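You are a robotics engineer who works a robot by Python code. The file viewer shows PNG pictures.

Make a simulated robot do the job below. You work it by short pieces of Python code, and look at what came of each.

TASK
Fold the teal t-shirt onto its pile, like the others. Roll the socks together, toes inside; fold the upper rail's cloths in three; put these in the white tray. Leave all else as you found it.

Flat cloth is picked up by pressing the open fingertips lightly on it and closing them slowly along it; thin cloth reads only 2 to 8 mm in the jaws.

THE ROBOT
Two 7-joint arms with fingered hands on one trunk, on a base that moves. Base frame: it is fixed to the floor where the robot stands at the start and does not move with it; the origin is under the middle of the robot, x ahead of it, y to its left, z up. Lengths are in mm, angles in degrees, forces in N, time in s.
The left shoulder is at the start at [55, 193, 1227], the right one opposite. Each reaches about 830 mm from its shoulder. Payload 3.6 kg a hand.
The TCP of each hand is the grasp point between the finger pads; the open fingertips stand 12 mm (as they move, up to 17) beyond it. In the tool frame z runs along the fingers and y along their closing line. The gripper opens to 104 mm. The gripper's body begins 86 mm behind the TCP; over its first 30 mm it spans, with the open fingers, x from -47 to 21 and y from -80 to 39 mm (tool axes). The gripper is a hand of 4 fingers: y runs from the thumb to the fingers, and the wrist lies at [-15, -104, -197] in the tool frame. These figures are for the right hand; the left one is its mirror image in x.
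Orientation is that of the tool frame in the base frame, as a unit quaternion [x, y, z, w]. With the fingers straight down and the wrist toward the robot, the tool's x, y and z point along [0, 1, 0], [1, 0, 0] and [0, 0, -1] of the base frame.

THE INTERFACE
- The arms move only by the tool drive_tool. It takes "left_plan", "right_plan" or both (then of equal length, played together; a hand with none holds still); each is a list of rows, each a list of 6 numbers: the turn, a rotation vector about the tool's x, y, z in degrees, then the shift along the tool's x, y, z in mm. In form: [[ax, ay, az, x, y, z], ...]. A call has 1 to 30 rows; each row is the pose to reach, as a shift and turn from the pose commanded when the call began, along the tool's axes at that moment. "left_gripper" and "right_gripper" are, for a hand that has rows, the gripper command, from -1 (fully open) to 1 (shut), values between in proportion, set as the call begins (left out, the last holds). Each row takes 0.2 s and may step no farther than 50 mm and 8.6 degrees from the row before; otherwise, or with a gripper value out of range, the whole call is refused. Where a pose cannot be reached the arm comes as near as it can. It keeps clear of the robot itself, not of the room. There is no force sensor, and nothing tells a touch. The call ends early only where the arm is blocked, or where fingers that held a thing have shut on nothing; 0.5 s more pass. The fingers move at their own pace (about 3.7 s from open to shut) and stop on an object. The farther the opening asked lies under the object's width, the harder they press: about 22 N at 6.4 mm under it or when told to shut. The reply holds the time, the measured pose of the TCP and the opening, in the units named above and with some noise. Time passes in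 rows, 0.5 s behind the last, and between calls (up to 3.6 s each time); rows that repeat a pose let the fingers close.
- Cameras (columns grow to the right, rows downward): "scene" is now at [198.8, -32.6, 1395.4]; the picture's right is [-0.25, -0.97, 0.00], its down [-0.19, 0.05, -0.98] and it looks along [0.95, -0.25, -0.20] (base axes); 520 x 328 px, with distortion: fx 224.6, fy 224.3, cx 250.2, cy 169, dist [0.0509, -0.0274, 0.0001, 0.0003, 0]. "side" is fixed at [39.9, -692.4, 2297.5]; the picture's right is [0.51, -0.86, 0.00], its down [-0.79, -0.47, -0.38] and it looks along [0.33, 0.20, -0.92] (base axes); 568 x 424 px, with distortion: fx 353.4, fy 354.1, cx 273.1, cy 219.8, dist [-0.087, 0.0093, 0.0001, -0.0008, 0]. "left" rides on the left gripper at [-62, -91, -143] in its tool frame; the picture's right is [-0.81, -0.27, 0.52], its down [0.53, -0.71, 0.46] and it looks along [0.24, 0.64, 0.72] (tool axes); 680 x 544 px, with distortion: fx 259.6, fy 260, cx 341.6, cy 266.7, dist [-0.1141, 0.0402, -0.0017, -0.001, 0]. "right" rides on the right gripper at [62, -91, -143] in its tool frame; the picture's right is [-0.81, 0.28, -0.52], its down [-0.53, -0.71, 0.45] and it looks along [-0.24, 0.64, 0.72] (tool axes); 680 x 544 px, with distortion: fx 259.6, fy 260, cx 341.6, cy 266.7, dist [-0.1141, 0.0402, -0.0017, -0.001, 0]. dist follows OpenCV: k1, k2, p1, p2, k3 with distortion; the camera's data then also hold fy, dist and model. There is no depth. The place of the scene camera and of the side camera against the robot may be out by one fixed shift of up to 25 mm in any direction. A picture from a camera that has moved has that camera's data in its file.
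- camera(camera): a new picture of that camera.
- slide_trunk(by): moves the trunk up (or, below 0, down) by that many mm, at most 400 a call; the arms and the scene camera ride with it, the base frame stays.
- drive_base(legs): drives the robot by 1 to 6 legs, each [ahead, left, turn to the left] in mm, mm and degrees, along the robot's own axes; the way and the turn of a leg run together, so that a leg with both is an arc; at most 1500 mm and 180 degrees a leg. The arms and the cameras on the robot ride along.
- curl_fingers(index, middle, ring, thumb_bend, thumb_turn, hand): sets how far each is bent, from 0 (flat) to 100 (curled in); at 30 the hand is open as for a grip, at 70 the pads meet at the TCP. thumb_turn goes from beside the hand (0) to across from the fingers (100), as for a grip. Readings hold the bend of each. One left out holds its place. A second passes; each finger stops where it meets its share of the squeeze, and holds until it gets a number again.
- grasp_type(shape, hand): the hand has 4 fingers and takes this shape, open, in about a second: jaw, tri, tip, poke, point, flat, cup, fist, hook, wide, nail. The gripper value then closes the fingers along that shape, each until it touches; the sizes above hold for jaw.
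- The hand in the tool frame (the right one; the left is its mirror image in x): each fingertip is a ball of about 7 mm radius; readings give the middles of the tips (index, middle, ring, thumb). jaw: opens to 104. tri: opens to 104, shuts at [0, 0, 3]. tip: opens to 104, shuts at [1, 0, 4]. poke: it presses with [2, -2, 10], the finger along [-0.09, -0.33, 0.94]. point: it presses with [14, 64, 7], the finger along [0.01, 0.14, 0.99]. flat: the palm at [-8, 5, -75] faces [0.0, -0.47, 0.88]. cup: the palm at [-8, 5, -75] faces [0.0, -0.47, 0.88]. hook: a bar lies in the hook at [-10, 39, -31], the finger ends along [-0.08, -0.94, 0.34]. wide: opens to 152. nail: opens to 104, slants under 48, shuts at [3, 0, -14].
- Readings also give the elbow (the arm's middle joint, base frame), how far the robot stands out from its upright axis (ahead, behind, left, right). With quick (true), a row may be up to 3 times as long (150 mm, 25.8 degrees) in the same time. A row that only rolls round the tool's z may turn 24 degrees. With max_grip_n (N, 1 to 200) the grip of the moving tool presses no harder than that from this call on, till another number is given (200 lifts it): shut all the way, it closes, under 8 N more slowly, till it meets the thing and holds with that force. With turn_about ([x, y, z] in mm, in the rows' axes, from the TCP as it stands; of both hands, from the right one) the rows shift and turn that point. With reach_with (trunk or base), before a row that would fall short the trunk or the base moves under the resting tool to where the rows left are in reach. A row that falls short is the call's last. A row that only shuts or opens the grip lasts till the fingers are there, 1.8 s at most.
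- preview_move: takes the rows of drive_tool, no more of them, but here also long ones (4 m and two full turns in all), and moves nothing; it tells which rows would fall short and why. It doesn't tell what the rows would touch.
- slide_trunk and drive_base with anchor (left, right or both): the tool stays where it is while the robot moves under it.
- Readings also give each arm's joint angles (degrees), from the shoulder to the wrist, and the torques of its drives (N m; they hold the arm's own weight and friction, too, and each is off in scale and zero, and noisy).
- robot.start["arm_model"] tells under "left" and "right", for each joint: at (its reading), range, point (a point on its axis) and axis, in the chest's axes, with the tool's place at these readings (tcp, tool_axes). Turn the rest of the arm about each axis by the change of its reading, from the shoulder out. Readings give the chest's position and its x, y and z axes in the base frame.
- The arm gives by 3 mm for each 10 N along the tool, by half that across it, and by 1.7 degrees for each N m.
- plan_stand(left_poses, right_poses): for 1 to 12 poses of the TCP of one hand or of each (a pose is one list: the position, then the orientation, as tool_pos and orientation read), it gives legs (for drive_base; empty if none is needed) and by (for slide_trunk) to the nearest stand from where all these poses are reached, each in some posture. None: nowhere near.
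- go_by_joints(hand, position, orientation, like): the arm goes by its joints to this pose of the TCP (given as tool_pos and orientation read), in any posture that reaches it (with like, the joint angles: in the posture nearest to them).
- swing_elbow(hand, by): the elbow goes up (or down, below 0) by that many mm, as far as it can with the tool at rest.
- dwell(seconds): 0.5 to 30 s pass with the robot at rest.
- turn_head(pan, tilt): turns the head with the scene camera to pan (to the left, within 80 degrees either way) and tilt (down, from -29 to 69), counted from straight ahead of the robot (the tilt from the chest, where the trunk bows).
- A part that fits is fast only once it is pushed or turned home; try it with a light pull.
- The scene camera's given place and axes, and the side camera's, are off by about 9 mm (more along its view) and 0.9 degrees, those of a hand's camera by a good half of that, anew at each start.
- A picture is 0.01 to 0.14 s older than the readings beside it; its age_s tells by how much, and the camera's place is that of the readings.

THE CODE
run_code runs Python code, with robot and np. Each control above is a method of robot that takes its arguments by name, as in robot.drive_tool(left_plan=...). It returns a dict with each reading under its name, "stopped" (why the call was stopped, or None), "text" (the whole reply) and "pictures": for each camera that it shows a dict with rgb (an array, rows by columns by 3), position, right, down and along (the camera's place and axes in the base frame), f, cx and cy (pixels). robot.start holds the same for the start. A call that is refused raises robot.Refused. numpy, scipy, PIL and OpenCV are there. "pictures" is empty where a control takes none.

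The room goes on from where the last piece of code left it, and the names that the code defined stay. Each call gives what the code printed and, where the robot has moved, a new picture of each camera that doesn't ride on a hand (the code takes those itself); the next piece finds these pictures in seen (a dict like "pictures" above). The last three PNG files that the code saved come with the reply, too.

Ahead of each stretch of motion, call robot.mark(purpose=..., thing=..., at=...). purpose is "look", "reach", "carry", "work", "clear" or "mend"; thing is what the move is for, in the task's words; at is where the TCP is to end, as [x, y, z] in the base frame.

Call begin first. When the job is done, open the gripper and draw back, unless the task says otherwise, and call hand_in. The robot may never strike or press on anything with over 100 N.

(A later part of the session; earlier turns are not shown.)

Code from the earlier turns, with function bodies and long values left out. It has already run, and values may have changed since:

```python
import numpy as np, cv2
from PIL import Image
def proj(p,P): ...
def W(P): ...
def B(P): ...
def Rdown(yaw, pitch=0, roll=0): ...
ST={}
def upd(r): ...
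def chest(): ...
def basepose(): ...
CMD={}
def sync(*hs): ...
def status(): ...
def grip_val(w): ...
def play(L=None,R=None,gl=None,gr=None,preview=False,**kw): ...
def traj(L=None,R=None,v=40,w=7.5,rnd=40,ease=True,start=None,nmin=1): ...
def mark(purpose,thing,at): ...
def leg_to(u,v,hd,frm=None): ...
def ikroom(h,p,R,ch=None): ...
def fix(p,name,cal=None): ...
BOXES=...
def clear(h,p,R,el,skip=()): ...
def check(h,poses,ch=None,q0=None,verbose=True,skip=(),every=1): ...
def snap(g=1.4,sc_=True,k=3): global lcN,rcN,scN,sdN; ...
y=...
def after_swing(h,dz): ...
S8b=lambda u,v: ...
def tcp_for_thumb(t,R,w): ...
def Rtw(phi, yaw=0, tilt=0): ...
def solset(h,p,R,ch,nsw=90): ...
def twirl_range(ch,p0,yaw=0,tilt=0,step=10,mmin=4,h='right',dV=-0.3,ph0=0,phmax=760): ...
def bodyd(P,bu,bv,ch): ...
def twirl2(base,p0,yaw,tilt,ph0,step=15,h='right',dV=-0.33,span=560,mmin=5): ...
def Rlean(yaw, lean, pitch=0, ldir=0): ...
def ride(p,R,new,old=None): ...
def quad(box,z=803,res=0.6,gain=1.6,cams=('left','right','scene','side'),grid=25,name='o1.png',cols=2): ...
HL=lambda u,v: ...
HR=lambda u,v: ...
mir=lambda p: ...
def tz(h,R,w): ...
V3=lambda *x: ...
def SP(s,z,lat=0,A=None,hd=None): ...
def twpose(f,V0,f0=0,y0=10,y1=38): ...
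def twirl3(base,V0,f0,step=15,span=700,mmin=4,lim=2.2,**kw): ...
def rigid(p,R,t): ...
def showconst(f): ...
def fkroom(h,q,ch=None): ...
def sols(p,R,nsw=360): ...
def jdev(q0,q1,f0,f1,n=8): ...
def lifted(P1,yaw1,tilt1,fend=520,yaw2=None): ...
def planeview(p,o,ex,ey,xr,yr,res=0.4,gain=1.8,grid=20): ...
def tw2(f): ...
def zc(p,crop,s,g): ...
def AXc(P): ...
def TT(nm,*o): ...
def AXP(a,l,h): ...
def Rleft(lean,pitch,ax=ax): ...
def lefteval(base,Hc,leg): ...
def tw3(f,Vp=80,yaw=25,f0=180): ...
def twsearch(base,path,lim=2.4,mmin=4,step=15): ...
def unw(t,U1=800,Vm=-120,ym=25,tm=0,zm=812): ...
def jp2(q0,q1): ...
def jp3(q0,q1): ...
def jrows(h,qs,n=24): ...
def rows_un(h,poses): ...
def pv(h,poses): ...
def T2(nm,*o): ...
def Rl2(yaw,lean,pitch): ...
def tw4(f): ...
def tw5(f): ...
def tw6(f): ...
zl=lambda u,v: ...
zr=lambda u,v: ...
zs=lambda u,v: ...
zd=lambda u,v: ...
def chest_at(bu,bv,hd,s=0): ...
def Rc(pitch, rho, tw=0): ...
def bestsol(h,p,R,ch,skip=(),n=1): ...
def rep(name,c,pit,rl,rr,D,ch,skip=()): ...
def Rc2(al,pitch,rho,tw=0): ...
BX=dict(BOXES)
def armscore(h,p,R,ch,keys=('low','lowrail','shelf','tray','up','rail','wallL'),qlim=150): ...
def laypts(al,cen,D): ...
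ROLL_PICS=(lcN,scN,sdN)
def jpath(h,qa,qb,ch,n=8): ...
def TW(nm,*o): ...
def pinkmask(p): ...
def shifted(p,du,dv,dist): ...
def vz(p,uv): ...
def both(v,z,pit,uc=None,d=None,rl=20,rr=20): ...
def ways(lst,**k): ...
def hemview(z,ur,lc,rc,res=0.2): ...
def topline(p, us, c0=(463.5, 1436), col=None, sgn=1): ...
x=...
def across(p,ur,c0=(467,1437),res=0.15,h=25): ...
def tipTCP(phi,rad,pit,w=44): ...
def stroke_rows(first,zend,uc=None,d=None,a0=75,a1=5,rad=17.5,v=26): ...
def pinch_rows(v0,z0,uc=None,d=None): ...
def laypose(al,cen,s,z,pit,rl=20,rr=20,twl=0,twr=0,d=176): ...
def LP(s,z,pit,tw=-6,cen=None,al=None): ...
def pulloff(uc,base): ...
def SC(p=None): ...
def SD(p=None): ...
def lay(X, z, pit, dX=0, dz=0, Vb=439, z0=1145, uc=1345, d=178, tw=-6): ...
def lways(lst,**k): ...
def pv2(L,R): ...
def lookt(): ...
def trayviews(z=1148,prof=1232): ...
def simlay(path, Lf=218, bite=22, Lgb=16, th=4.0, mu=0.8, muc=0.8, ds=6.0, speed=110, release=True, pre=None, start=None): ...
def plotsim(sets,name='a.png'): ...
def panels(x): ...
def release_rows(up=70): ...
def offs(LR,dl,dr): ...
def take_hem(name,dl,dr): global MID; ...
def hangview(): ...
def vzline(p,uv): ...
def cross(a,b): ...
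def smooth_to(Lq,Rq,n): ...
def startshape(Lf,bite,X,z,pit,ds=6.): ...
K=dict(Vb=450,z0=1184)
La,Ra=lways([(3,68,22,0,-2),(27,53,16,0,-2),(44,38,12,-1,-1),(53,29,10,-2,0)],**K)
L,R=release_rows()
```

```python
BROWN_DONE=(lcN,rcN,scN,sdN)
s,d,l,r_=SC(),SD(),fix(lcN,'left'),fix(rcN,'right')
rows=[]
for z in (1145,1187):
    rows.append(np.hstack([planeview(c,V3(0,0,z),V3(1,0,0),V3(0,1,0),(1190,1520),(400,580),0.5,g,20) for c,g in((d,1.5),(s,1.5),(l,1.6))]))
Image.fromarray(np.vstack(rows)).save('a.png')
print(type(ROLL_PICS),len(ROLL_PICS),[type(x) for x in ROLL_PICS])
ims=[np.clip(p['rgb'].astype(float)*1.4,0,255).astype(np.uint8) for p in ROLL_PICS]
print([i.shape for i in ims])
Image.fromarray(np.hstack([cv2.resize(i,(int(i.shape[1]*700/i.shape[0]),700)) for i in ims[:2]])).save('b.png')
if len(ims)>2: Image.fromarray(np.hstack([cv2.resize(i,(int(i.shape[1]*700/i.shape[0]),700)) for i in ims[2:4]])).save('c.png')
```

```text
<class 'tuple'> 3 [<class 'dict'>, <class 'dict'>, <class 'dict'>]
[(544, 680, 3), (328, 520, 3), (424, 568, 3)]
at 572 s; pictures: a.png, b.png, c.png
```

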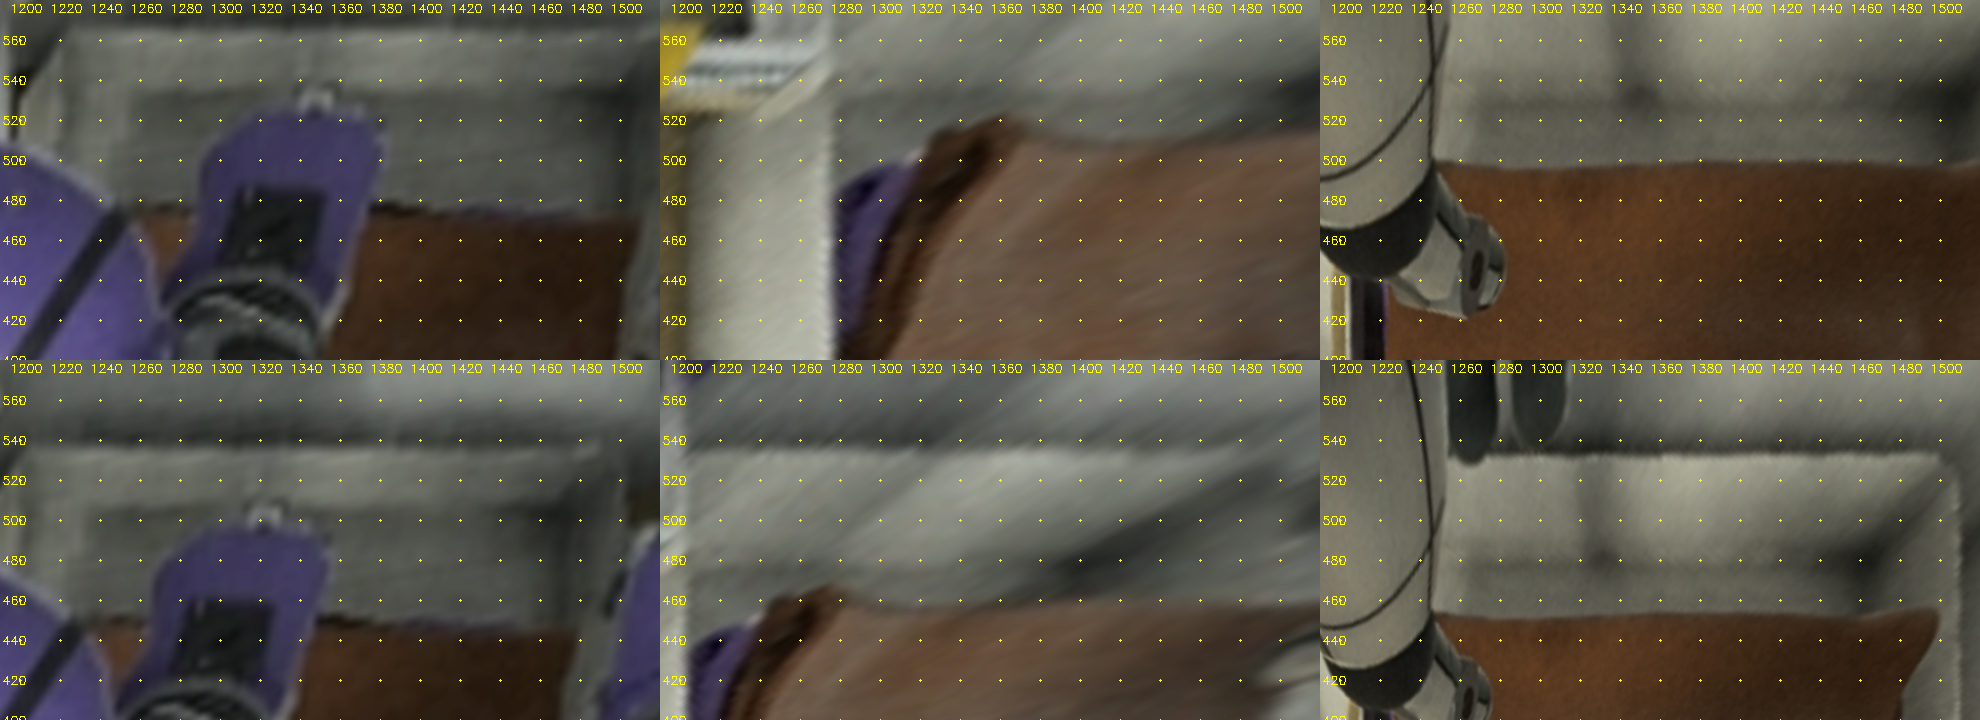

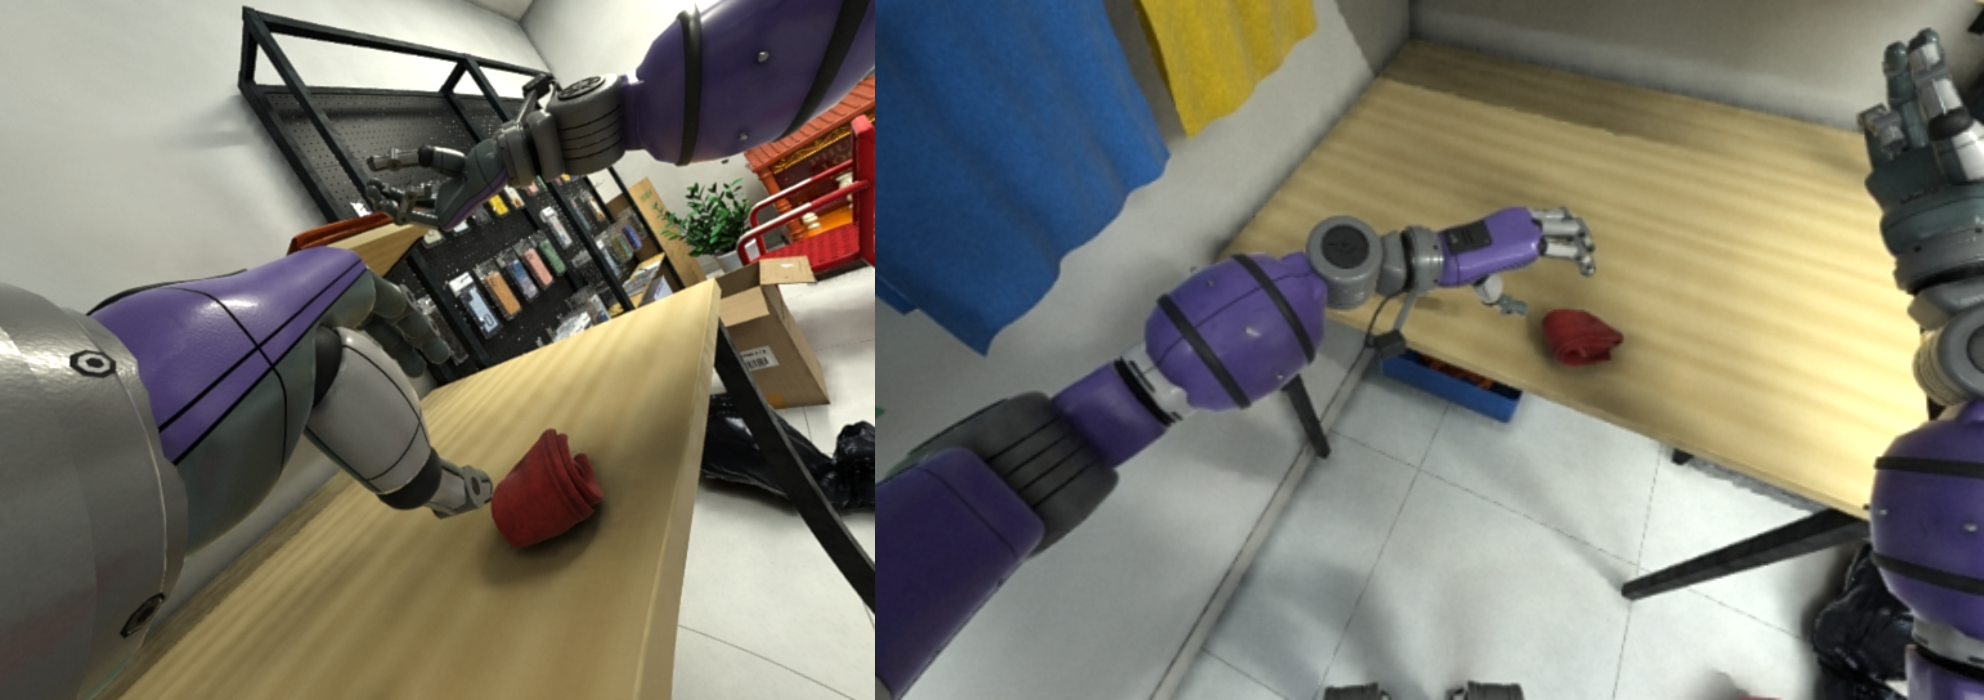

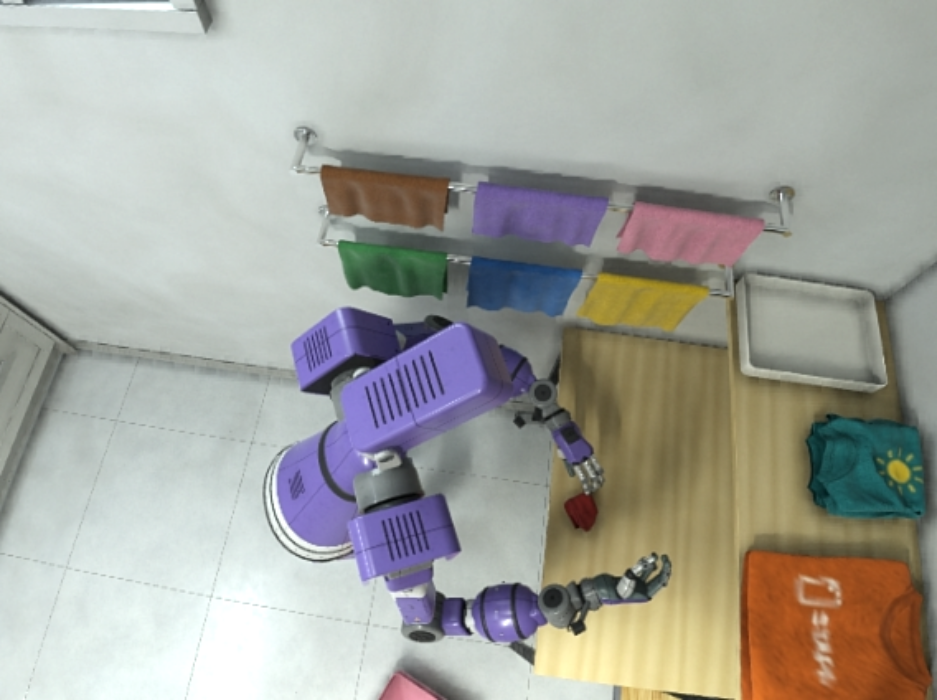

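```python
print(BX)
ch=chest()
for pit in (5,15,25):
  for rol in (0,10,18):
    for yaw in (0,8):
        p=V3(1370,485,1162);R_=Rdown(yaw,pit,rol)
        s_,sol=armscore('left',p,R_,ch)
        wr=p+R_@[15,-104,-197]
        print('place',yaw,pit,rol,round(s_),None if sol is None else (sol[:7].round().tolist(),sol[7:10].round().tolist(),clear('left',p,R_,sol[7:10])),wr.round())
for pit in (0,10,20):
  for rol in (0,10):
        p=V3(950,25,815);R_=Rdown(-54,pit,rol)
        s_,sol=armscore('left',p,R_,ch)
        print('pick',pit,rol,round(s_),None if sol is None else (sol[:7].round().tolist(),sol[7:10].round().tolist(),clear('left',p,R_,sol[7:10])))
```

```text
{'table': ([863, -355, 770], [1560, 545, 798]), 'shelf': ([1188, -352, 1117], [1560, 545, 1139]), 'wallL': ([-900, 545, 0], [1700, 700, 2500]), 'wallB': ([1560, -2000, 0], [1700, 700, 2500]), 'low': ([250, 446, 1020], [1125, 490, 1212]), 'up': ([250, 448, 1315], [835, 490, 1452]), 'tray': ([1198, 305, 1139], [1507, 540, 1188]), 'orange': ([1195, -345, 1139], [1545, -50, 1185]), 'rail': ([250, 461, 1429], [1180, 545, 1445]), 'lowrail': ([250, 461, 1189], [1180, 545, 1206]), 'upN': ([250, 440, 1310], [845, 485, 1447])}
place 0 5 0 -123 None [1249.  500. 1349.]
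place 8 5 0 -116 None [1248.  483. 1349.]
place 0 5 10 -111 None [1249.  466. 1349.]
place 8 5 10 -110 None [1253.  449. 1349.]
place 0 5 18 -103 None [1250.  438. 1344.]
place 8 5 18 -105 None [1257.  422. 1344.]
place 0 15 0 -91 None [1219.  500. 1325.]
place 8 15 0 -83 None [1218.  479. 1325.]
place 0 15 10 -79 None [1219.  466. 1325.]
place 8 15 10 -76 None [1223.  445. 1325.]
place 0 15 18 -71 None [1220.  438. 1321.]
place 8 15 18 -72 None [1228.  418. 1321.]
place 0 25 0 -64 None [1192.  500. 1297.]
place 8 25 0 -54 None [1192.  475. 1297.]
place 0 25 10 -1 ([109.0, -23.0, 10.0, 21.0, 6.0, -46.0, -29.0], [929.0, 360.0, 1238.0], (np.float64(-33.30624604811793), 'up', 0)) [1193.  466. 1296.]
place 8 25 10 3 ([106.0, -20.0, -15.0, 28.0, 11.0, -48.0, -8.0], [928.0, 361.0, 1222.0], (np.float64(-30.06341520389509), 'up', 0)) [1197.  441. 1296.]
place 0 25 18 6 ([121.0, -8.0, -95.0, 32.0, 76.0, -32.0, 9.0], [908.0, 400.0, 1269.0], (np.float64(-28.805719444902746), 'up', 0)) [1195.  438. 1292.]
place 8 25 18 5 ([106.0, -17.0, -37.0, 31.0, 16.0, -48.0, 5.0], [926.0, 367.0, 1219.0], (np.float64(-13.327862020819737), 'up', 0)) [1203.  414. 1292.]
pick 0 0 25 ([27.0, 2.0, -72.0, 116.0, 18.0, -80.0, -19.0], [670.0, 265.0, 917.0], (np.float64(53.0), 'table', 4))
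pick 0 10 25 ([19.0, 2.0, -72.0, 119.0, 4.0, -78.0, -27.0], [636.0, 233.0, 915.0], (np.float64(54.0203208428577), 'table', 4))
pick 10 0 25 ([14.0, 4.0, -61.0, 118.0, 22.0, -72.0, -36.0], [615.0, 230.0, 916.0], (np.float64(53.67302448752389), 'table', 4))
pick 10 10 23 ([2.0, 1.0, -58.0, 121.0, 9.0, -68.0, -49.0], [576.0, 177.0, 929.0], (np.float64(54.677844364130124), 'table', 4))
pick 20 0 25 ([6.0, 4.0, -51.0, 118.0, 32.0, -65.0, -52.0], [580.0, 204.0, 923.0], (np.float64(52.198684888270236), 'table', 4))
pick 20 10 23 ([-3.0, 3.0, -50.0, 121.0, 23.0, -59.0, -61.0], [550.0, 171.0, 937.0], (np.float64(53.15747285513771), 'table', 4))
at 572 s; pictures: none, as the robot has not moved
```

```python
BX['up']=([250,461,1429],[835,545,1445]);BX['upN']=BX['up']
for st in ((720.6,75.3,41.8),(720,75,25),(720,120,15),(720,150,5)):
  ch=chest_at(*st)
  for U_ in (1280,1335):
    out=[]
    for pit in (10,20,30):
      for yaw,rol in ((0,12),(6,10)):
        p=V3(U_,485,1162 if U_<1300 else 1210);R_=Rdown(yaw,pit,rol)
        s_,sol=armscore('left',p,R_,ch)
        out.append((yaw,pit,round(s_)))
    print(st,U_,out)
  print('  pick',[(pit,round(armscore('left',V3(950,25,815),Rdown(-54,pit,8),ch)[0])) for pit in (0,10,20,30)])
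```

```text
(720.6, 75.3, 41.8) 1280 [(0, 10, 17), (6, 10, 20), (0, 20, 10), (6, 20, 11), (0, 30, 3), (6, 30, 4)]
(720.6, 75.3, 41.8) 1335 [(0, 10, -70), (6, 10, -70), (0, 20, 10), (6, 20, 10), (0, 30, 18), (6, 30, 22)]
  pick [(0, 25), (10, 24), (20, 24), (30, 25)]
(720, 75, 25) 1280 [(0, 10, 4), (6, 10, 5), (0, 20, -4), (6, 20, -2), (0, 30, -8), (6, 30, -4)]
(720, 75, 25) 1335 [(0, 10, 14), (6, 10, 13), (0, 20, 7), (6, 20, 8), (0, 30, 2), (6, 30, 4)]
  pick [(0, 20), (10, 18), (20, 19), (30, 22)]
(720, 120, 15) 1280 [(0, 10, 3), (6, 10, 3), (0, 20, -7), (6, 20, -1), (0, 30, -9), (6, 30, -1)]
(720, 120, 15) 1335 [(0, 10, 10), (6, 10, 10), (0, 20, 5), (6, 20, 5), (0, 30, 0), (6, 30, 2)]
  pick [(0, 22), (10, 20), (20, 20), (30, 23)]
(720, 150, 5) 1280 [(0, 10, 4), (6, 10, 5), (0, 20, 2), (6, 20, 1), (0, 30, 1), (6, 30, -1)]
(720, 150, 5) 1335 [(0, 10, 10), (6, 10, 12), (0, 20, 8), (6, 20, 8), (0, 30, 2), (6, 30, 5)]
  pick [(0, 23), (10, 21), (20, 21), (30, 24)]
at 572 s; pictures: none, as the robot has not moved
```

```python
NEW=(720,80,22)
L1=[(V3(1215,335,1300),Rdown(62,22,-12)),(V3(1110,270,1290),Rdown(15,22,0))]
R1=[(V3(1385,300,1310),Rdown(75,22,-18)),(V3(1180,60,1290),Rdown(45,25,-5))]
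L,R=traj(L1,R1,v=45)
print(len(L),pv2(L,R))
ql=check('left',L,every=3);qr=check('right',R,every=3)
print(ql,qr)
pl,Rl_=ride(*L1[-1],NEW);pr,Rr_=ride(*R1[-1],NEW);print(pl,pr)
```

```text
11 ok
l 0 [1248.  362. 1286.] [ 78.  22. -19.] d 538 q [ 139.  -11.  -88.   65.   53. -100.  106.] el [ 893.  364. 1365.] m 12 clr 24 up 5
l 3 [1200.  326. 1298.] [ 56.  23. -11.] d 478 q [ 139.   -1.  -80.   86.   55. -101.   95.] el [ 863.  413. 1371.] m 14 clr -25 up 5
l 6 [1159.  301. 1295.] [37. 23. -6.] d 421 q [134.   7. -72. 103.  55. -99.  85.] el [ 842.  452. 1352.] m 16 clr -52 up 5
l 9 [1117.  274. 1291.] [18. 22. -1.] d 376 q [128.  12. -63. 114.  58. -97.  72.] el [ 830.  478. 1325.] m 18 clr -52 up 5
r 0 [1424.  356. 1288.] [ 80.  22. -20.] d 548 q [106.  25. -18.  60.  48. -79. -32.] el [1186.   65. 1224.] m 36 clr 33 shelf 5
r 3 [1359.  269. 1307.] [ 71.  23. -16.] d 461 q [ 97.  32. -10.  92.  47. -97. -14.] el [1195.   20. 1183.] m 18 clr -8 shelf 5
r 6 [1276.  173. 1299.] [ 59.  24. -11.] d 352 q [  89.   52.   -7.  120.   62. -103.   15.] el [1193.  -93. 1176.] m 12 clr -50 orange 5
r 9 [1194.   76. 1291.] [47. 25. -6.] d 268 q [  75.   70.   15.  139.   81. -108.   37.] el [1157. -193. 1191.] m 5 clr -14 orange 5
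([np.float64(11.88052397717945), np.float64(-52.0)], [array([ 893.4,  364.3, 1364.6]), array([ 882.2,  381.5, 1370.3]), array([ 871.4,  397.4, 1373.4]), array([ 863. ,  412.8, 1370.8]), array([ 855.4,  427.1, 1366. ]), array([ 848.4,  440.3, 1359.8]), array([ 842.2,  452. , 1352.3]), array([ 837. ,  462.3, 1343.9]), array([ 832.8,  471. , 1334.7]), array([ 829.6,  478.3, 1325.1]), array([ 822.7,  482.6, 1328.7])]) ([np.float64(3.292107710839616), np.float64(-52.0)], [array([1186.5,   64.9, 1223.7]), array([1190.5,   50.5, 1210.6]), array([1193.2,   36.9, 1199.9]), array([1194.8,   20. , 1183.3]), array([1194.9,    3.2, 1168.6]), array([1197.5,  -51.9, 1172.5]), array([1193.2,  -92.5, 1176.1]), array([1182.9, -136. , 1184.4]), array([1164.3, -182.1, 1196.1]), array([1157.2, -193.5, 1190.9]), array([1146.9, -210.3, 1193.7])])
[1152.4  131.3 1290. ] [1147.1  -90.  1290. ]
at 572 s; pictures: scene, side
```

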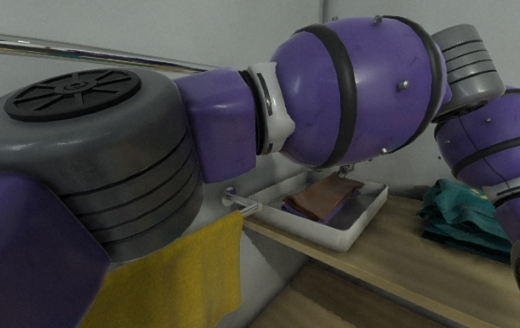

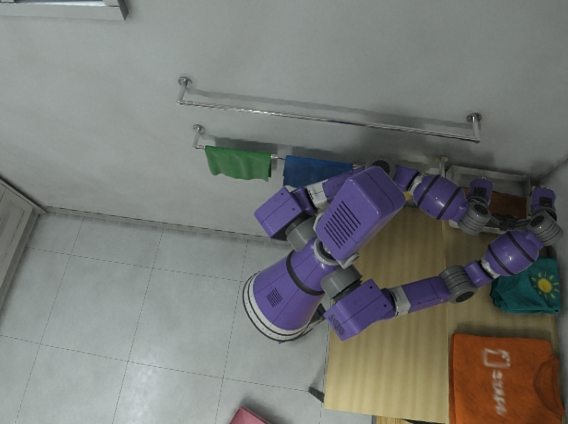

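```python
def pathtest(NEW,Lw,Rw,v=45,every=3):
    ch=chest_at(*NEW)
    sl=ride(*CMD['left'],NEW);sr=ride(*CMD['right'],NEW)
    L,R=traj(Lw,Rw,v=v,start={'left':sl,'right':sr})
    a=check('left',L,ch,np.array(ST['left_joints']) if 0 else None,True,('up','upN'),every)
    b=check('right',R,ch,None,True,('up','upN'),every)
    print(NEW,len(L),a[0],b[0]);return L,R
print([k for k in ST.keys()][:40])
import dis
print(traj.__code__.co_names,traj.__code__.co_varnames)
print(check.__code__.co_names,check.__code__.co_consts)
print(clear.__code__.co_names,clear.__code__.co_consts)
```

```text
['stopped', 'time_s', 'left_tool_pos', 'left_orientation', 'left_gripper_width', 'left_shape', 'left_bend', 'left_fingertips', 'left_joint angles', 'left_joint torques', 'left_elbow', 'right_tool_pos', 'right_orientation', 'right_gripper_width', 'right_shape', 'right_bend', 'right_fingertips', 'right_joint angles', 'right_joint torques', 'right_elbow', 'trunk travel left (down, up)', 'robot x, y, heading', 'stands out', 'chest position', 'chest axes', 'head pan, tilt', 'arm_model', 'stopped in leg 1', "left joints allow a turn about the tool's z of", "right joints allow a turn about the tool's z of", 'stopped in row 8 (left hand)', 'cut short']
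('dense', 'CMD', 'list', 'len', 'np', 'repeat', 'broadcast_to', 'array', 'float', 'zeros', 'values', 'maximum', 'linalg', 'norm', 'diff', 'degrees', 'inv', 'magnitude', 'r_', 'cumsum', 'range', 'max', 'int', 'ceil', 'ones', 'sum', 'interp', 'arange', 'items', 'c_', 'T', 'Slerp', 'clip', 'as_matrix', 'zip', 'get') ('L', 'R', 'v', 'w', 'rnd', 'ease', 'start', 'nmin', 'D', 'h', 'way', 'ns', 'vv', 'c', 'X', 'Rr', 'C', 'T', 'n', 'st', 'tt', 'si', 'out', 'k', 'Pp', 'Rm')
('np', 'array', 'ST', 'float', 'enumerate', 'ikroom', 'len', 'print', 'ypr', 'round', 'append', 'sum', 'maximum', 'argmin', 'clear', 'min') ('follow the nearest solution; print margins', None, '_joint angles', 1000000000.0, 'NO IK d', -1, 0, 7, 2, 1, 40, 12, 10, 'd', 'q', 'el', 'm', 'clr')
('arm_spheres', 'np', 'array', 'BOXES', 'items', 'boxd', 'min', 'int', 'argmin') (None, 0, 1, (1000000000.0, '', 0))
at 572 s; pictures: none, as the robot has not moved
```

```python
print(BOXES.keys())
BOXES['up']=BOXES['rail'] if 'rail' in BOXES else BX['rail']
if 'upN' in BOXES: BOXES['upN']=BOXES['up']
def pathtest(NEW,Lw,Rw,v=45,every=3):
    ch=chest_at(*NEW);old=dict(CMD)
    try:
        CMD['left']=ride(*old['left'],NEW);CMD['right']=ride(*old['right'],NEW)
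        print(CMD['left'][0],CMD['right'][0])
        L,R=traj(Lw,Rw,v=v)
    finally:
        CMD.update(old)
    a=check('left',L,ch,None,True,(),every)
    b=check('right',R,ch,None,True,(),every)
    print(NEW,len(L),a[0],b[0]);return L,R
NEW=(600,0,15)
Lw=[(V3(1090,30,1200),Rdown(5,15,-5)),(V3(935,45,930),Rdown(-54,15,8))]
Rw=[(V3(1200,-120,1260),Rdown(30,30,-8)),(V3(1010,-220,1040),Rdown(25,25,0))]
L,R=pathtest(NEW,Lw,Rw,every=2)
```

```text
dict_keys(['table', 'shelf', 'wallL', 'wallB', 'low', 'up', 'tray', 'orange'])
[1210.4   20.9 1283. ] [1369.3  -59.4 1283. ]
l 0 [1201.   22. 1276.] [ 51.  22. -19.] d 534 q [139. -11. -89.  66.  54. -99. 108.] el [ 886.  187. 1362.] m 12 clr 142 orange 4
l 2 [1163.   24. 1250.] [ 35.  21. -13.] d 476 q [138.   0. -89.  87.  57. -95. 105.] el [ 882.  246. 1364.] m 20 clr 135 orange 4
l 4 [1125.   27. 1224.] [19. 18. -9.] d 427 q [135.   9. -86. 101.  58. -91.  98.] el [ 876.  293. 1351.] m 24 clr 133 up 5
l 6 [1090.   30. 1193.] [ 4. 15. -5.] d 386 q [130.  16. -83. 112.  58. -86.  87.] el [ 872.  331. 1323.] m 29 clr 106 low 5
l 8 [1047.   34. 1125.] [-11.  16.  -1.] d 321 q [127.  24. -91. 127.  50. -75.  86.] el [ 857.  371. 1299.] m 17 clr 62 low 5
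l 10 [1006.   38. 1054.] [-27.  17.   2.] d 280 q [ 120.   30. -101.  136.   36.  -65.   81.] el [ 843.  400. 1261.] m 8 clr 14 low 5
l 12 [965.  42. 983.] [-42.  16.   6.] d 264 q [ 112.   35. -110.  139.   21.  -54.   72.] el [ 824.  423. 1217.] m 5 clr -33 low 5
l 14 [935.  45. 930.] [-54.  15.   8.] d 270 q [ 106.   38. -116.  138.   11.  -44.   63.] el [ 808.  434. 1184.] m 6 clr -46 low 5
r 0 [1356.  -64. 1281.] [ 53.  23. -19.] d 543 q [104.  25. -17.  63.  48. -79. -31.] el [1013. -219. 1214.] m 36 clr 93 orange 7
r 2 [1303.  -83. 1274.] [ 45.  26. -16.] d 480 q [ 93.  28. -10.  86.  44. -87. -17.] el [1002. -241. 1162.] m 28 clr 95 orange 7
r 4 [1250. -102. 1267.] [ 38.  28. -12.] d 418 q [ 85.  30.  -4. 103.  41. -94.  -6.] el [ 987. -258. 1126.] m 21 clr 115 orange 4
r 6 [1199. -122. 1252.] [30. 30. -8.] d 358 q [  77.   32.    2.  118.   40. -100.    4.] el [ 969. -274. 1096.] m 15 clr 100 orange 4
r 8 [1147. -148. 1199.] [29. 29. -6.] d 300 q [  61.   36.   13.  132.   47. -101.    8.] el [ 922. -309. 1049.] m 12 clr 71 orange 4
r 10 [1097. -174. 1141.] [27. 27. -4.] d 251 q [  44.   30.   28.  142.   50. -103.    3.] el [ 864. -301.  991.] m 2 clr 84 orange 4
right 11 [1072.2 -187.2 1112.1] [26.5 26.7 -2.5] NO IK d 233
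right 12 [1047.3 -200.3 1083.2] [25.9 26.  -1.5] NO IK d 220
right 13 [1022.4 -213.4 1054.4] [25.3 25.3 -0.5] NO IK d 212
right 14 [1010. -220. 1040.] [25. 25. -0.] NO IK d 211
(600, 0, 15) 15 [np.float64(4.684890495376635), np.float64(-46.16354181510843)] [-1, np.float64(71.26467102765913)]
at 572 s; pictures: none, as the robot has not moved
```

```python
qL=np.array(ST['left_joint angles']);qR=np.array(ST['right_joint angles'])
for NEW in ((580,20,15),(560,60,10)):
    ch=chest_at(*NEW)
    pg=(V3(925,60,935),Rdown(-54,15,8))
    sol,d=ikroom('left',*pg,ch)
    sol=sol[np.argsort(sol[:,9])]
    print(NEW,d);
    for s_ in sol[::max(1,len(sol)//10)]: print('   ',s_.round().tolist())
    b,d=bestsol('left',*pg,ch);print(b.round())
    jpath('left',qL,b[:7],ch)
    b2,d=bestsol('left',V3(950,25,815),pg[1],ch);print('grasp',b2.round(),d)
```

```text
(580, 20, 15) 277.36798548898577
    [21.0, -0.0, -25.0, 137.0, 27.0, -89.0, -35.0, 605.0, 211.0, 915.0, 7.0]
    [19.0, -5.0, -23.0, 137.0, -154.0, 91.0, 141.0, 601.0, 188.0, 916.0, 7.0]
    [27.0, 11.0, -32.0, 137.0, -149.0, 82.0, 158.0, 621.0, 278.0, 921.0, 7.0]
    [30.0, 15.0, -35.0, 137.0, 31.0, -80.0, -18.0, 628.0, 300.0, 927.0, 7.0]
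    [13.0, -21.0, -15.0, 137.0, 18.0, -98.0, -57.0, 597.0, 98.0, 939.0, 2.0]
    [43.0, 28.0, -49.0, 137.0, 33.0, -70.0, -1.0, 663.0, 376.0, 967.0, 7.0]
    [61.0, 38.0, -68.0, 137.0, -149.0, 59.0, -163.0, 706.0, 430.0, 1028.0, 7.0]
    [72.0, 40.0, -79.0, 137.0, -151.0, 55.0, -154.0, 728.0, 446.0, 1065.0, 7.0]
    [90.0, 41.0, -98.0, 137.0, -157.0, 48.0, -137.0, 762.0, 457.0, 1125.0, 7.0]
    [101.0, 39.0, -109.0, 137.0, 17.0, -45.0, 55.0, 784.0, 454.0, 1166.0, 7.0]
    [124.0, 27.0, -133.0, 137.0, -1.0, -42.0, 90.0, 828.0, 413.0, 1265.0, 7.0]
[ 39.  25. -45. 137.  33. -72.  -6. 653. 358. 954.   7.]
l 0.0 [1191.   46. 1282.] wr [1030.  -40. 1411.] el [ 868.  194. 1356.] clr (np.float64(160.48975981713704), 'orange', 4)
l 0.12 [1179.   30. 1189.] wr [1035.  -19. 1352.] el [ 887.  226. 1307.] clr (np.float64(86.87257390980768), 'shelf', 4)
l 0.25 [1152.   16. 1114.] wr [1028.    5. 1299.] el [ 895.  254. 1235.] clr (np.float64(24.00045592362389), 'shelf', 4)
l 0.38 [1117.    7. 1056.] wr [1013.   32. 1252.] el [ 886.  278. 1169.] clr (np.float64(27.090543874124705), 'shelf', 4)
l 0.5 [1079.    6. 1012.] wr [ 990.   61. 1210.] el [ 864.  305. 1116.] clr (np.float64(66.18367093782777), 'shelf', 4)
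l 0.62 [1041.   11.  980.] wr [ 959.   92. 1172.] el [ 823.  316. 1048.] clr (np.float64(72.48313843386052), 'low', 5)
l 0.75 [1003.   23.  957.] wr [ 921.  122. 1139.] el [ 779.  342. 1014.] clr (np.float64(46.57895837211413), 'low', 5)
l 0.88 [964.  40. 942.] wr [ 876.  151. 1114.] el [716. 347. 973.] clr (np.float64(52.481749047763714), 'low', 5)
l 1.0 [925.  60. 935.] wr [ 826.  175. 1099.] el [653. 358. 954.] clr (np.float64(52.73779047693401), 'low', 5)
grasp [ 42.  26. -62. 115.  23. -47.  -2. 660. 357. 955.  29.] 373.19012269081037
(560, 60, 10) 288.39852145657414
    [24.0, 1.0, -30.0, 134.0, 22.0, -85.0, -27.0, 615.0, 255.0, 916.0, 10.0]
    [26.0, 5.0, -32.0, 134.0, -157.0, 84.0, 157.0, 624.0, 276.0, 917.0, 7.0]
    [18.0, -11.0, -23.0, 134.0, -163.0, 90.0, 139.0, 596.0, 189.0, 922.0, 1.0]
    [34.0, 15.0, -40.0, 134.0, 25.0, -78.0, -10.0, 652.0, 337.0, 932.0, 10.0]
    [44.0, 25.0, -51.0, 134.0, 27.0, -72.0, 4.0, 686.0, 389.0, 962.0, 10.0]
    [57.0, 32.0, -64.0, 134.0, -154.0, 65.0, -163.0, 722.0, 429.0, 1005.0, 9.0]
    [67.0, 35.0, -74.0, 134.0, -155.0, 61.0, -153.0, 747.0, 448.0, 1039.0, 9.0]
    [83.0, 37.0, -90.0, 134.0, 22.0, -55.0, 42.0, 782.0, 462.0, 1097.0, 10.0]
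    [94.0, 36.0, -102.0, 134.0, 19.0, -52.0, 53.0, 803.0, 462.0, 1137.0, 10.0]
    [114.0, 29.0, -122.0, 134.0, 9.0, -47.0, 77.0, 838.0, 439.0, 1219.0, 10.0]
    [132.0, 15.0, -140.0, 134.0, -5.0, -47.0, 110.0, 862.0, 372.0, 1308.0, 7.0]
[ 41.  22. -47. 134.  26. -74.  -1. 674. 373. 950.  10.]
l 0.0 [1171.   33. 1282.] wr [1003.  -38. 1411.] el [ 862.  208. 1356.] clr (np.float64(160.13306074789213), 'orange', 4)
l 0.12 [1159.   17. 1191.] wr [1009.  -21. 1352.] el [ 884.  236. 1306.] clr (np.float64(88.50322700298975), 'orange', 4)
l 0.25 [1133.    4. 1117.] wr [1004.   -0. 1299.] el [ 894.  263. 1248.] clr (np.float64(40.431688822787365), 'shelf', 4)
l 0.38 [1100.   -3. 1059.] wr [ 991.   24. 1252.] el [ 890.  287. 1182.] clr (np.float64(45.952385209217255), 'shelf', 4)
l 0.5 [1064.   -4. 1016.] wr [ 971.   53. 1210.] el [ 869.  306. 1113.] clr (np.float64(81.14209185422924), 'shelf', 4)
l 0.62 [1028.    2.  983.] wr [ 944.   83. 1173.] el [ 838.  328. 1061.] clr (np.float64(59.777740336586305), 'low', 5)
l 0.75 [994.  16. 959.] wr [ 911.  115. 1142.] el [ 792.  346. 1012.] clr (np.float64(42.812332935976755), 'low', 5)
l 0.88 [959.  36. 943.] wr [ 871.  146. 1116.] el [733. 356. 970.] clr (np.float64(45.95443589595689), 'low', 5)
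l 1.0 [925.  60. 935.] wr [ 826.  175. 1099.] el [674. 373. 950.] clr (np.float64(44.44905462416331), 'low', 5)
grasp [ 39.  20. -58. 112.  19. -50.  -1. 666. 361. 943.  32.] 385.17893861734274
at 572 s; pictures: none, as the robot has not moved
```

```python
NEW=(550,-40,12)
ch=chest_at(*NEW)
print(ride(*CMD['left'],NEW)[0],ride(*CMD['right'],NEW)[0],ride(W(np.array(ST['right_elbow'])),np.eye(3),NEW)[0])
pg=(V3(925,58,935),Rdown(-54,15,8))
sol,d=ikroom('left',*pg,ch);sol=sol[(abs(sol[:,4])<90)];sol=sol[np.argsort(sol[:,9])]
for s_ in sol[::max(1,len(sol)//10)]: print('   ',s_.round().tolist())
j=np.argmin(abs(sol[:,1]-10)+abs(sol[:,0]-40)*.3);qLg=sol[j,:7];print(qLg,d)
jpath('left',qL,qLg,ch)
def rel(st,x,y,z,yaw,pit,rol=0):
    a=np.radians(st[2]);return V3(st[0]+x*np.cos(a)-y*np.sin(a),st[1]+x*np.sin(a)+y*np.cos(a),z),Rdown(st[2]+yaw,pit,rol)
pr=rel(NEW,345,-330,880,0,15)
b,d=bestsol('right',*pr,ch);print(pr[0],b.round(),d)
sol,d=ikroom('right',*pr,ch);sol=sol[(abs(sol[:,4])<90)];sol=sol[np.argsort(sol[:,9])]
for s_ in sol[::max(1,len(sol)//10)]: print('   ',s_.round().tolist())
j=np.argmin(abs(sol[:,1]-25)+abs(sol[:,0]-20)*.3);qRg=sol[j,:7];print(qRg)
jpath('right',qR,qRg,ch)
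print(leg_to(*NEW))
```

```text
[1160.7  -51.1 1283. ] [1315.1 -139.6 1283. ] [ 951.5 -266.7 1231. ]
    [24.0, -1.0, -9.0, 133.0, 37.0, -94.0, -43.0, 601.0, 159.0, 916.0, 11.0]
    [25.0, 8.0, -13.0, 133.0, 40.0, -88.0, -35.0, 600.0, 204.0, 919.0, 11.0]
    [23.0, -14.0, -2.0, 133.0, 30.0, -102.0, -55.0, 609.0, 91.0, 925.0, 9.0]
    [30.0, 21.0, -21.0, 133.0, 44.0, -78.0, -25.0, 606.0, 270.0, 937.0, 11.0]
    [34.0, 29.0, -28.0, 133.0, 45.0, -72.0, -18.0, 613.0, 311.0, 957.0, 11.0]
    [43.0, 40.0, -40.0, 133.0, 46.0, -62.0, -7.0, 631.0, 363.0, 998.0, 11.0]
    [56.0, 49.0, -56.0, 133.0, 44.0, -52.0, 5.0, 654.0, 402.0, 1050.0, 11.0]
    [76.0, 54.0, -79.0, 133.0, 39.0, -42.0, 20.0, 682.0, 425.0, 1108.0, 11.0]
    [98.0, 53.0, -104.0, 133.0, 29.0, -34.0, 39.0, 712.0, 430.0, 1170.0, 11.0]
    [117.0, 48.0, -126.0, 133.0, 12.0, -29.0, 64.0, 742.0, 418.0, 1230.0, 11.0]
    [-57.0, 135.0, 48.0, 133.0, 5.0, -29.0, 74.0, 752.0, 410.0, 1249.0, 9.0]
    [131.0, 39.0, -142.0, 133.0, -9.0, -29.0, 94.0, 771.0, 388.0, 1285.0, 5.0]
    [-46.0, 145.0, 34.0, 133.0, -16.0, -30.0, 103.0, 780.0, 375.0, 1301.0, 2.0]
[ 26.6  12.2 -15.9 133.5  41.3 -84.9 -31.6] 291.41408904298373
l 0.0 [1162.  -46. 1282.] wr [ 996. -123. 1411.] el [ 847.  119. 1356.] clr (np.float64(139.41366948718067), 'orange', 4)
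l 0.12 [1133.  -81. 1184.] wr [ 996. -112. 1358.] el [ 870.  141. 1295.] clr (np.float64(65.84563930973437), 'orange', 4)
l 0.25 [1093. -106. 1119.] wr [ 990.  -90. 1316.] el [ 878.  162. 1228.] clr (np.float64(59.269005311864206), 'orange', 4)
l 0.38 [1055. -115. 1078.] wr [ 982.  -57. 1280.] el [ 869.  179. 1156.] clr (np.float64(78.24220349037934), 'shelf', 4)
l 0.5 [1026. -107. 1049.] wr [ 970.  -14. 1244.] el [ 841.  190. 1084.] clr (np.float64(103.35410587530274), 'shelf', 4)
l 0.62 [1004.  -83. 1022.] wr [ 952.   35. 1204.] el [ 800.  205. 1026.] clr (np.float64(129.97019458794836), 'shelf', 4)
l 0.75 [984. -46. 994.] wr [ 923.   86. 1164.] el [741. 208. 973.] clr (np.float64(161.23656865585173), 'table', 5)
l 0.88 [959.   3. 963.] wr [ 880.  133. 1126.] el [674. 214. 939.] clr (np.float64(183.45757819837402), 'table', 5)
l 1.0 [925.  58. 935.] wr [ 826.  173. 1099.] el [601. 227. 923.] clr (np.float64(174.16761022386436), 'table', 4)
[ 956.1 -291.1  880. ] [ -15.   25.   27.  137.   35.  -53.    2.  531. -387.  990.    7.] 275.4925573784293
    [12.0, -11.0, 47.0, 137.0, 36.0, -82.0, -40.0, 599.0, -184.0, 919.0, 7.0]
    [23.0, -20.0, 56.0, 137.0, 33.0, -91.0, -52.0, 644.0, -132.0, 926.0, 3.0]
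    [-5.0, 9.0, 33.0, 137.0, 38.0, -65.0, -16.0, 540.0, -307.0, 946.0, 7.0]
    [-17.0, 29.0, 26.0, 137.0, 33.0, -51.0, 7.0, 532.0, -406.0, 1004.0, 7.0]
    [-28.0, 49.0, 22.0, 137.0, 19.0, -40.0, 37.0, 564.0, -484.0, 1084.0, 7.0]
    [-38.0, 62.0, 23.0, 137.0, 5.0, -37.0, 60.0, 600.0, -513.0, 1136.0, 7.0]
    [109.0, -10.0, 135.0, 137.0, -18.0, -105.0, -141.0, 940.0, -121.0, 1186.0, 7.0]
    [115.0, -3.0, 140.0, 137.0, -23.0, -102.0, -151.0, 951.0, -153.0, 1217.0, 7.0]
    [35.0, 98.0, -68.0, 137.0, -25.0, -43.0, 112.0, 716.0, -521.0, 1246.0, 7.0]
    [-17.0, 112.0, -26.0, 137.0, -35.0, -53.0, 135.0, 790.0, -487.0, 1290.0, 7.0]
    [-31.0, 128.0, -22.0, 137.0, -38.0, -64.0, 153.0, 858.0, -429.0, 1314.0, 7.0]
[-14.6  24.9  26.8 136.9  34.7 -53.3   2. ]
r 0.0 [1317. -133. 1282.] wr [1171. -231. 1420.] el [ 955. -259. 1228.] clr (np.float64(131.6998202084187), 'orange', 4)
r 0.12 [1314. -130. 1189.] wr [1173. -233. 1328.] el [ 945. -265. 1152.] clr (np.float64(38.734090237639975), 'orange', 4)
r 0.25 [1294. -139. 1101.] wr [1155. -244. 1241.] el [ 915. -277. 1082.] clr (np.float64(-34.0), 'orange', 4)
r 0.38 [1259. -158. 1024.] wr [1120. -260. 1166.] el [ 869. -294. 1023.] clr (np.float64(-35.073852633544675), 'shelf', 3)
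r 0.5 [1210. -185.  960.] wr [1069. -280. 1104.] el [ 810. -312.  979.] clr (np.float64(35.28860601205571), 'shelf', 3)
r 0.62 [1152. -217.  913.] wr [1008. -301. 1061.] el [ 741. -329.  951.] clr (np.float64(106.17247442281001), 'shelf', 3)
r 0.75 [1087. -248.  884.] wr [ 941. -319. 1037.] el [ 669. -342.  941.] clr (np.float64(120.49476007653038), 'table', 4)
r 0.88 [1020. -274.  873.] wr [ 874. -332. 1032.] el [ 596. -368.  957.] clr (np.float64(110.83218440872736), 'table', 4)
r 1.0 [ 956. -291.  880.] wr [ 811. -337. 1043.] el [ 531. -387.  990.] clr (np.float64(118.26923287053523), 'table', 4)
[-206.57363377320954, -25.913852921658414, -29.799999999999997]
at 572 s; pictures: none, as the robot has not moved
```

```python
mark('clear','upper rail cloth (brown)',ride(*CMD['right'],NEW)[0])
r=upd(robot.drive_base(legs=[leg_to(*NEW)]));sync('left');sync('right')
status()
st=basepose()
pr=rel(st,345,-330,880,0,15)
Rw=[(V3(1150,-235,1215),Rdown(28,22,-8)),(V3(1060,-275,1030),Rdown(16,18,0)),pr]
_,R=traj(None,Rw,v=45) if isinstance(traj(None,Rw,v=45),tuple) or True else None
print(len(R),pv('right',R));print(check('right',R,None,None,True,(),2)[0])
```

```text
t 574.4 stopped: None base [549.4 -40.   11.7] chest [ 585.   -34.7 1235.3] pitch 22.4 trunk [-456.0, 80.0] out [770.0, 260.0, 260.0, 390.0]
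  left [1160.6  -49.4 1284.2] [ 51.8  22.2 -20.4] w 41.9 elbow [ 846.1  115.4 1359. ] q [138.5, -13.1, -88.8, 60.5, 51.6, -100.2, 107.6] cmd-meas [0. 0. 0.]
  right [1315.2 -137.2 1283.9] [ 51.7  22.2 -20.2] w 43.5 elbow [ 953.4 -265.5 1230. ] q [107.4, 22.0, -16.3, 54.4, 46.9, -76.9, -36.7] cmd-meas [0. 0. 0.]
15 ok
r 0 [1298. -147. 1277.] [ 49.  22. -19.] d 541 q [103.  25. -17.  64.  47. -79. -31.] el [ 949. -283. 1209.] m 36 clr 126 orange 4
r 2 [1229. -188. 1248.] [ 39.  23. -14.] d 465 q [ 88.  31.  -8.  90.  45. -90. -15.] el [ 927. -323. 1145.] m 25 clr 98 orange 4
r 4 [1162. -228. 1216.] [29. 22. -9.] d 394 q [ 75.  37.   2. 110.  45. -98.  -2.] el [ 893. -358. 1100.] m 17 clr 78 orange 4
r 6 [1118. -249. 1148.] [24. 21. -5.] d 341 q [ 57.  38.  12. 122.  46. -98.   3.] el [ 840. -377. 1042.] m 17 clr 61 orange 4
r 8 [1081. -266. 1073.] [19. 19. -2.] d 306 q [ 37.  35.  21. 130.  44. -91.   4.] el [ 767. -387.  994.] m 14 clr 83 shelf 4
r 10 [1039. -279. 1001.] [15. 17.  0.] d 282 q [ 20.  27.  28. 136.  41. -85.  -1.] el [ 686. -367.  955.] m 8 clr 129 shelf 4
r 12 [ 991. -287.  932.] [13. 16.  0.] d 269 q [  2.  21.  30. 138.  38. -71.  -4.] el [ 592. -357.  951.] m 6 clr 170 table 4
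r 14 [ 954. -293.  880.] [12. 15. -0.] d 275 q [-10.  17.  29. 137.  37. -59.  -7.] el [ 530. -349.  966.] m 7 clr 118 table 4
[np.float64(5.695583513890654), np.float64(61.40205630769289)]
at 574 s; pictures: scene, side
```

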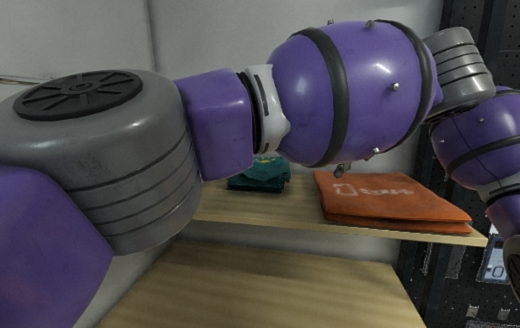

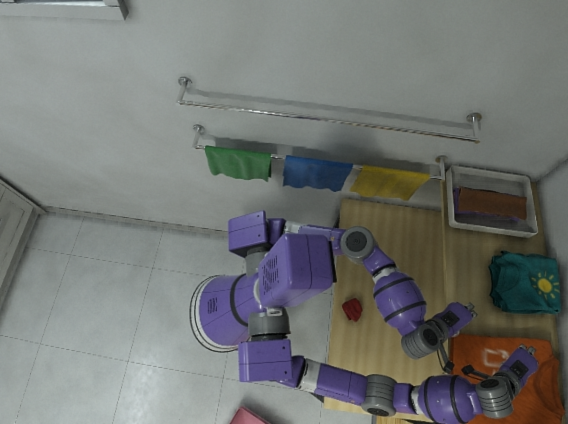

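```python
mark('clear','upper rail cloth (brown)',R[-1][0])
r=play(None,R)
mark('look','sock roll',CMD['left'][0])
r=upd(robot.turn_head(pan=0,tilt=40))
status()
snap(k=4,sc_=False)
s,d=SC(),SD()
top=[planeview(c,V3(0,0,825),V3(1,0,0),V3(0,1,0),(860,1040),(-65,115),0.25,g,20) for c,g in((d,1.8),(s,1.6))]
Image.fromarray(np.hstack(top)).save('a.png')
uv=proj(s,B(V3(950,25,825))[None])[0];print(uv)
x,y=int(uv[0]),int(uv[1]);Image.fromarray(zc(scN,(x-40,y-30,x+40,y+30),12,1.7)).save('z.png')
```

```text
t 579.1 stopped: None base [549.2 -40.   11.7] chest [ 585.5  -34.3 1235.5] pitch 22.4 trunk [-456.0, 80.0] out [640.0, 260.0, 260.0, 400.0]
  left [1161.2  -49.1 1283.8] [ 51.8  22.1 -20.3] w 41.9 elbow [ 846.1  115.4 1359. ] q [138.4, -13.2, -88.9, 60.5, 51.6, -100.2, 107.6] cmd-meas [-0.6 -0.3  0.4]
  right [ 954.3 -292.8  879.9] [11.7 15.2  0.1] w 43.5 elbow [ 531.9 -329.8  957. ] q [-8.2, 13.2, 30.8, 137.0, 37.3, -61.2, -11.2] cmd-meas [-0.2 -0.4  0.1]
264.35348925915866
Traceback (most recent call last):
  File "code298", line 11, in <module>
    x,y=int(uv[0]),int(uv[1]);Image.fromarray(zc(scN,(x-40,y-30,x+40,y+30),12,1.7)).save('z.png')
            ~~^^^
IndexError: invalid index to scalar variable.
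at 579 s; pictures: scene, side, h.png, a.png
```

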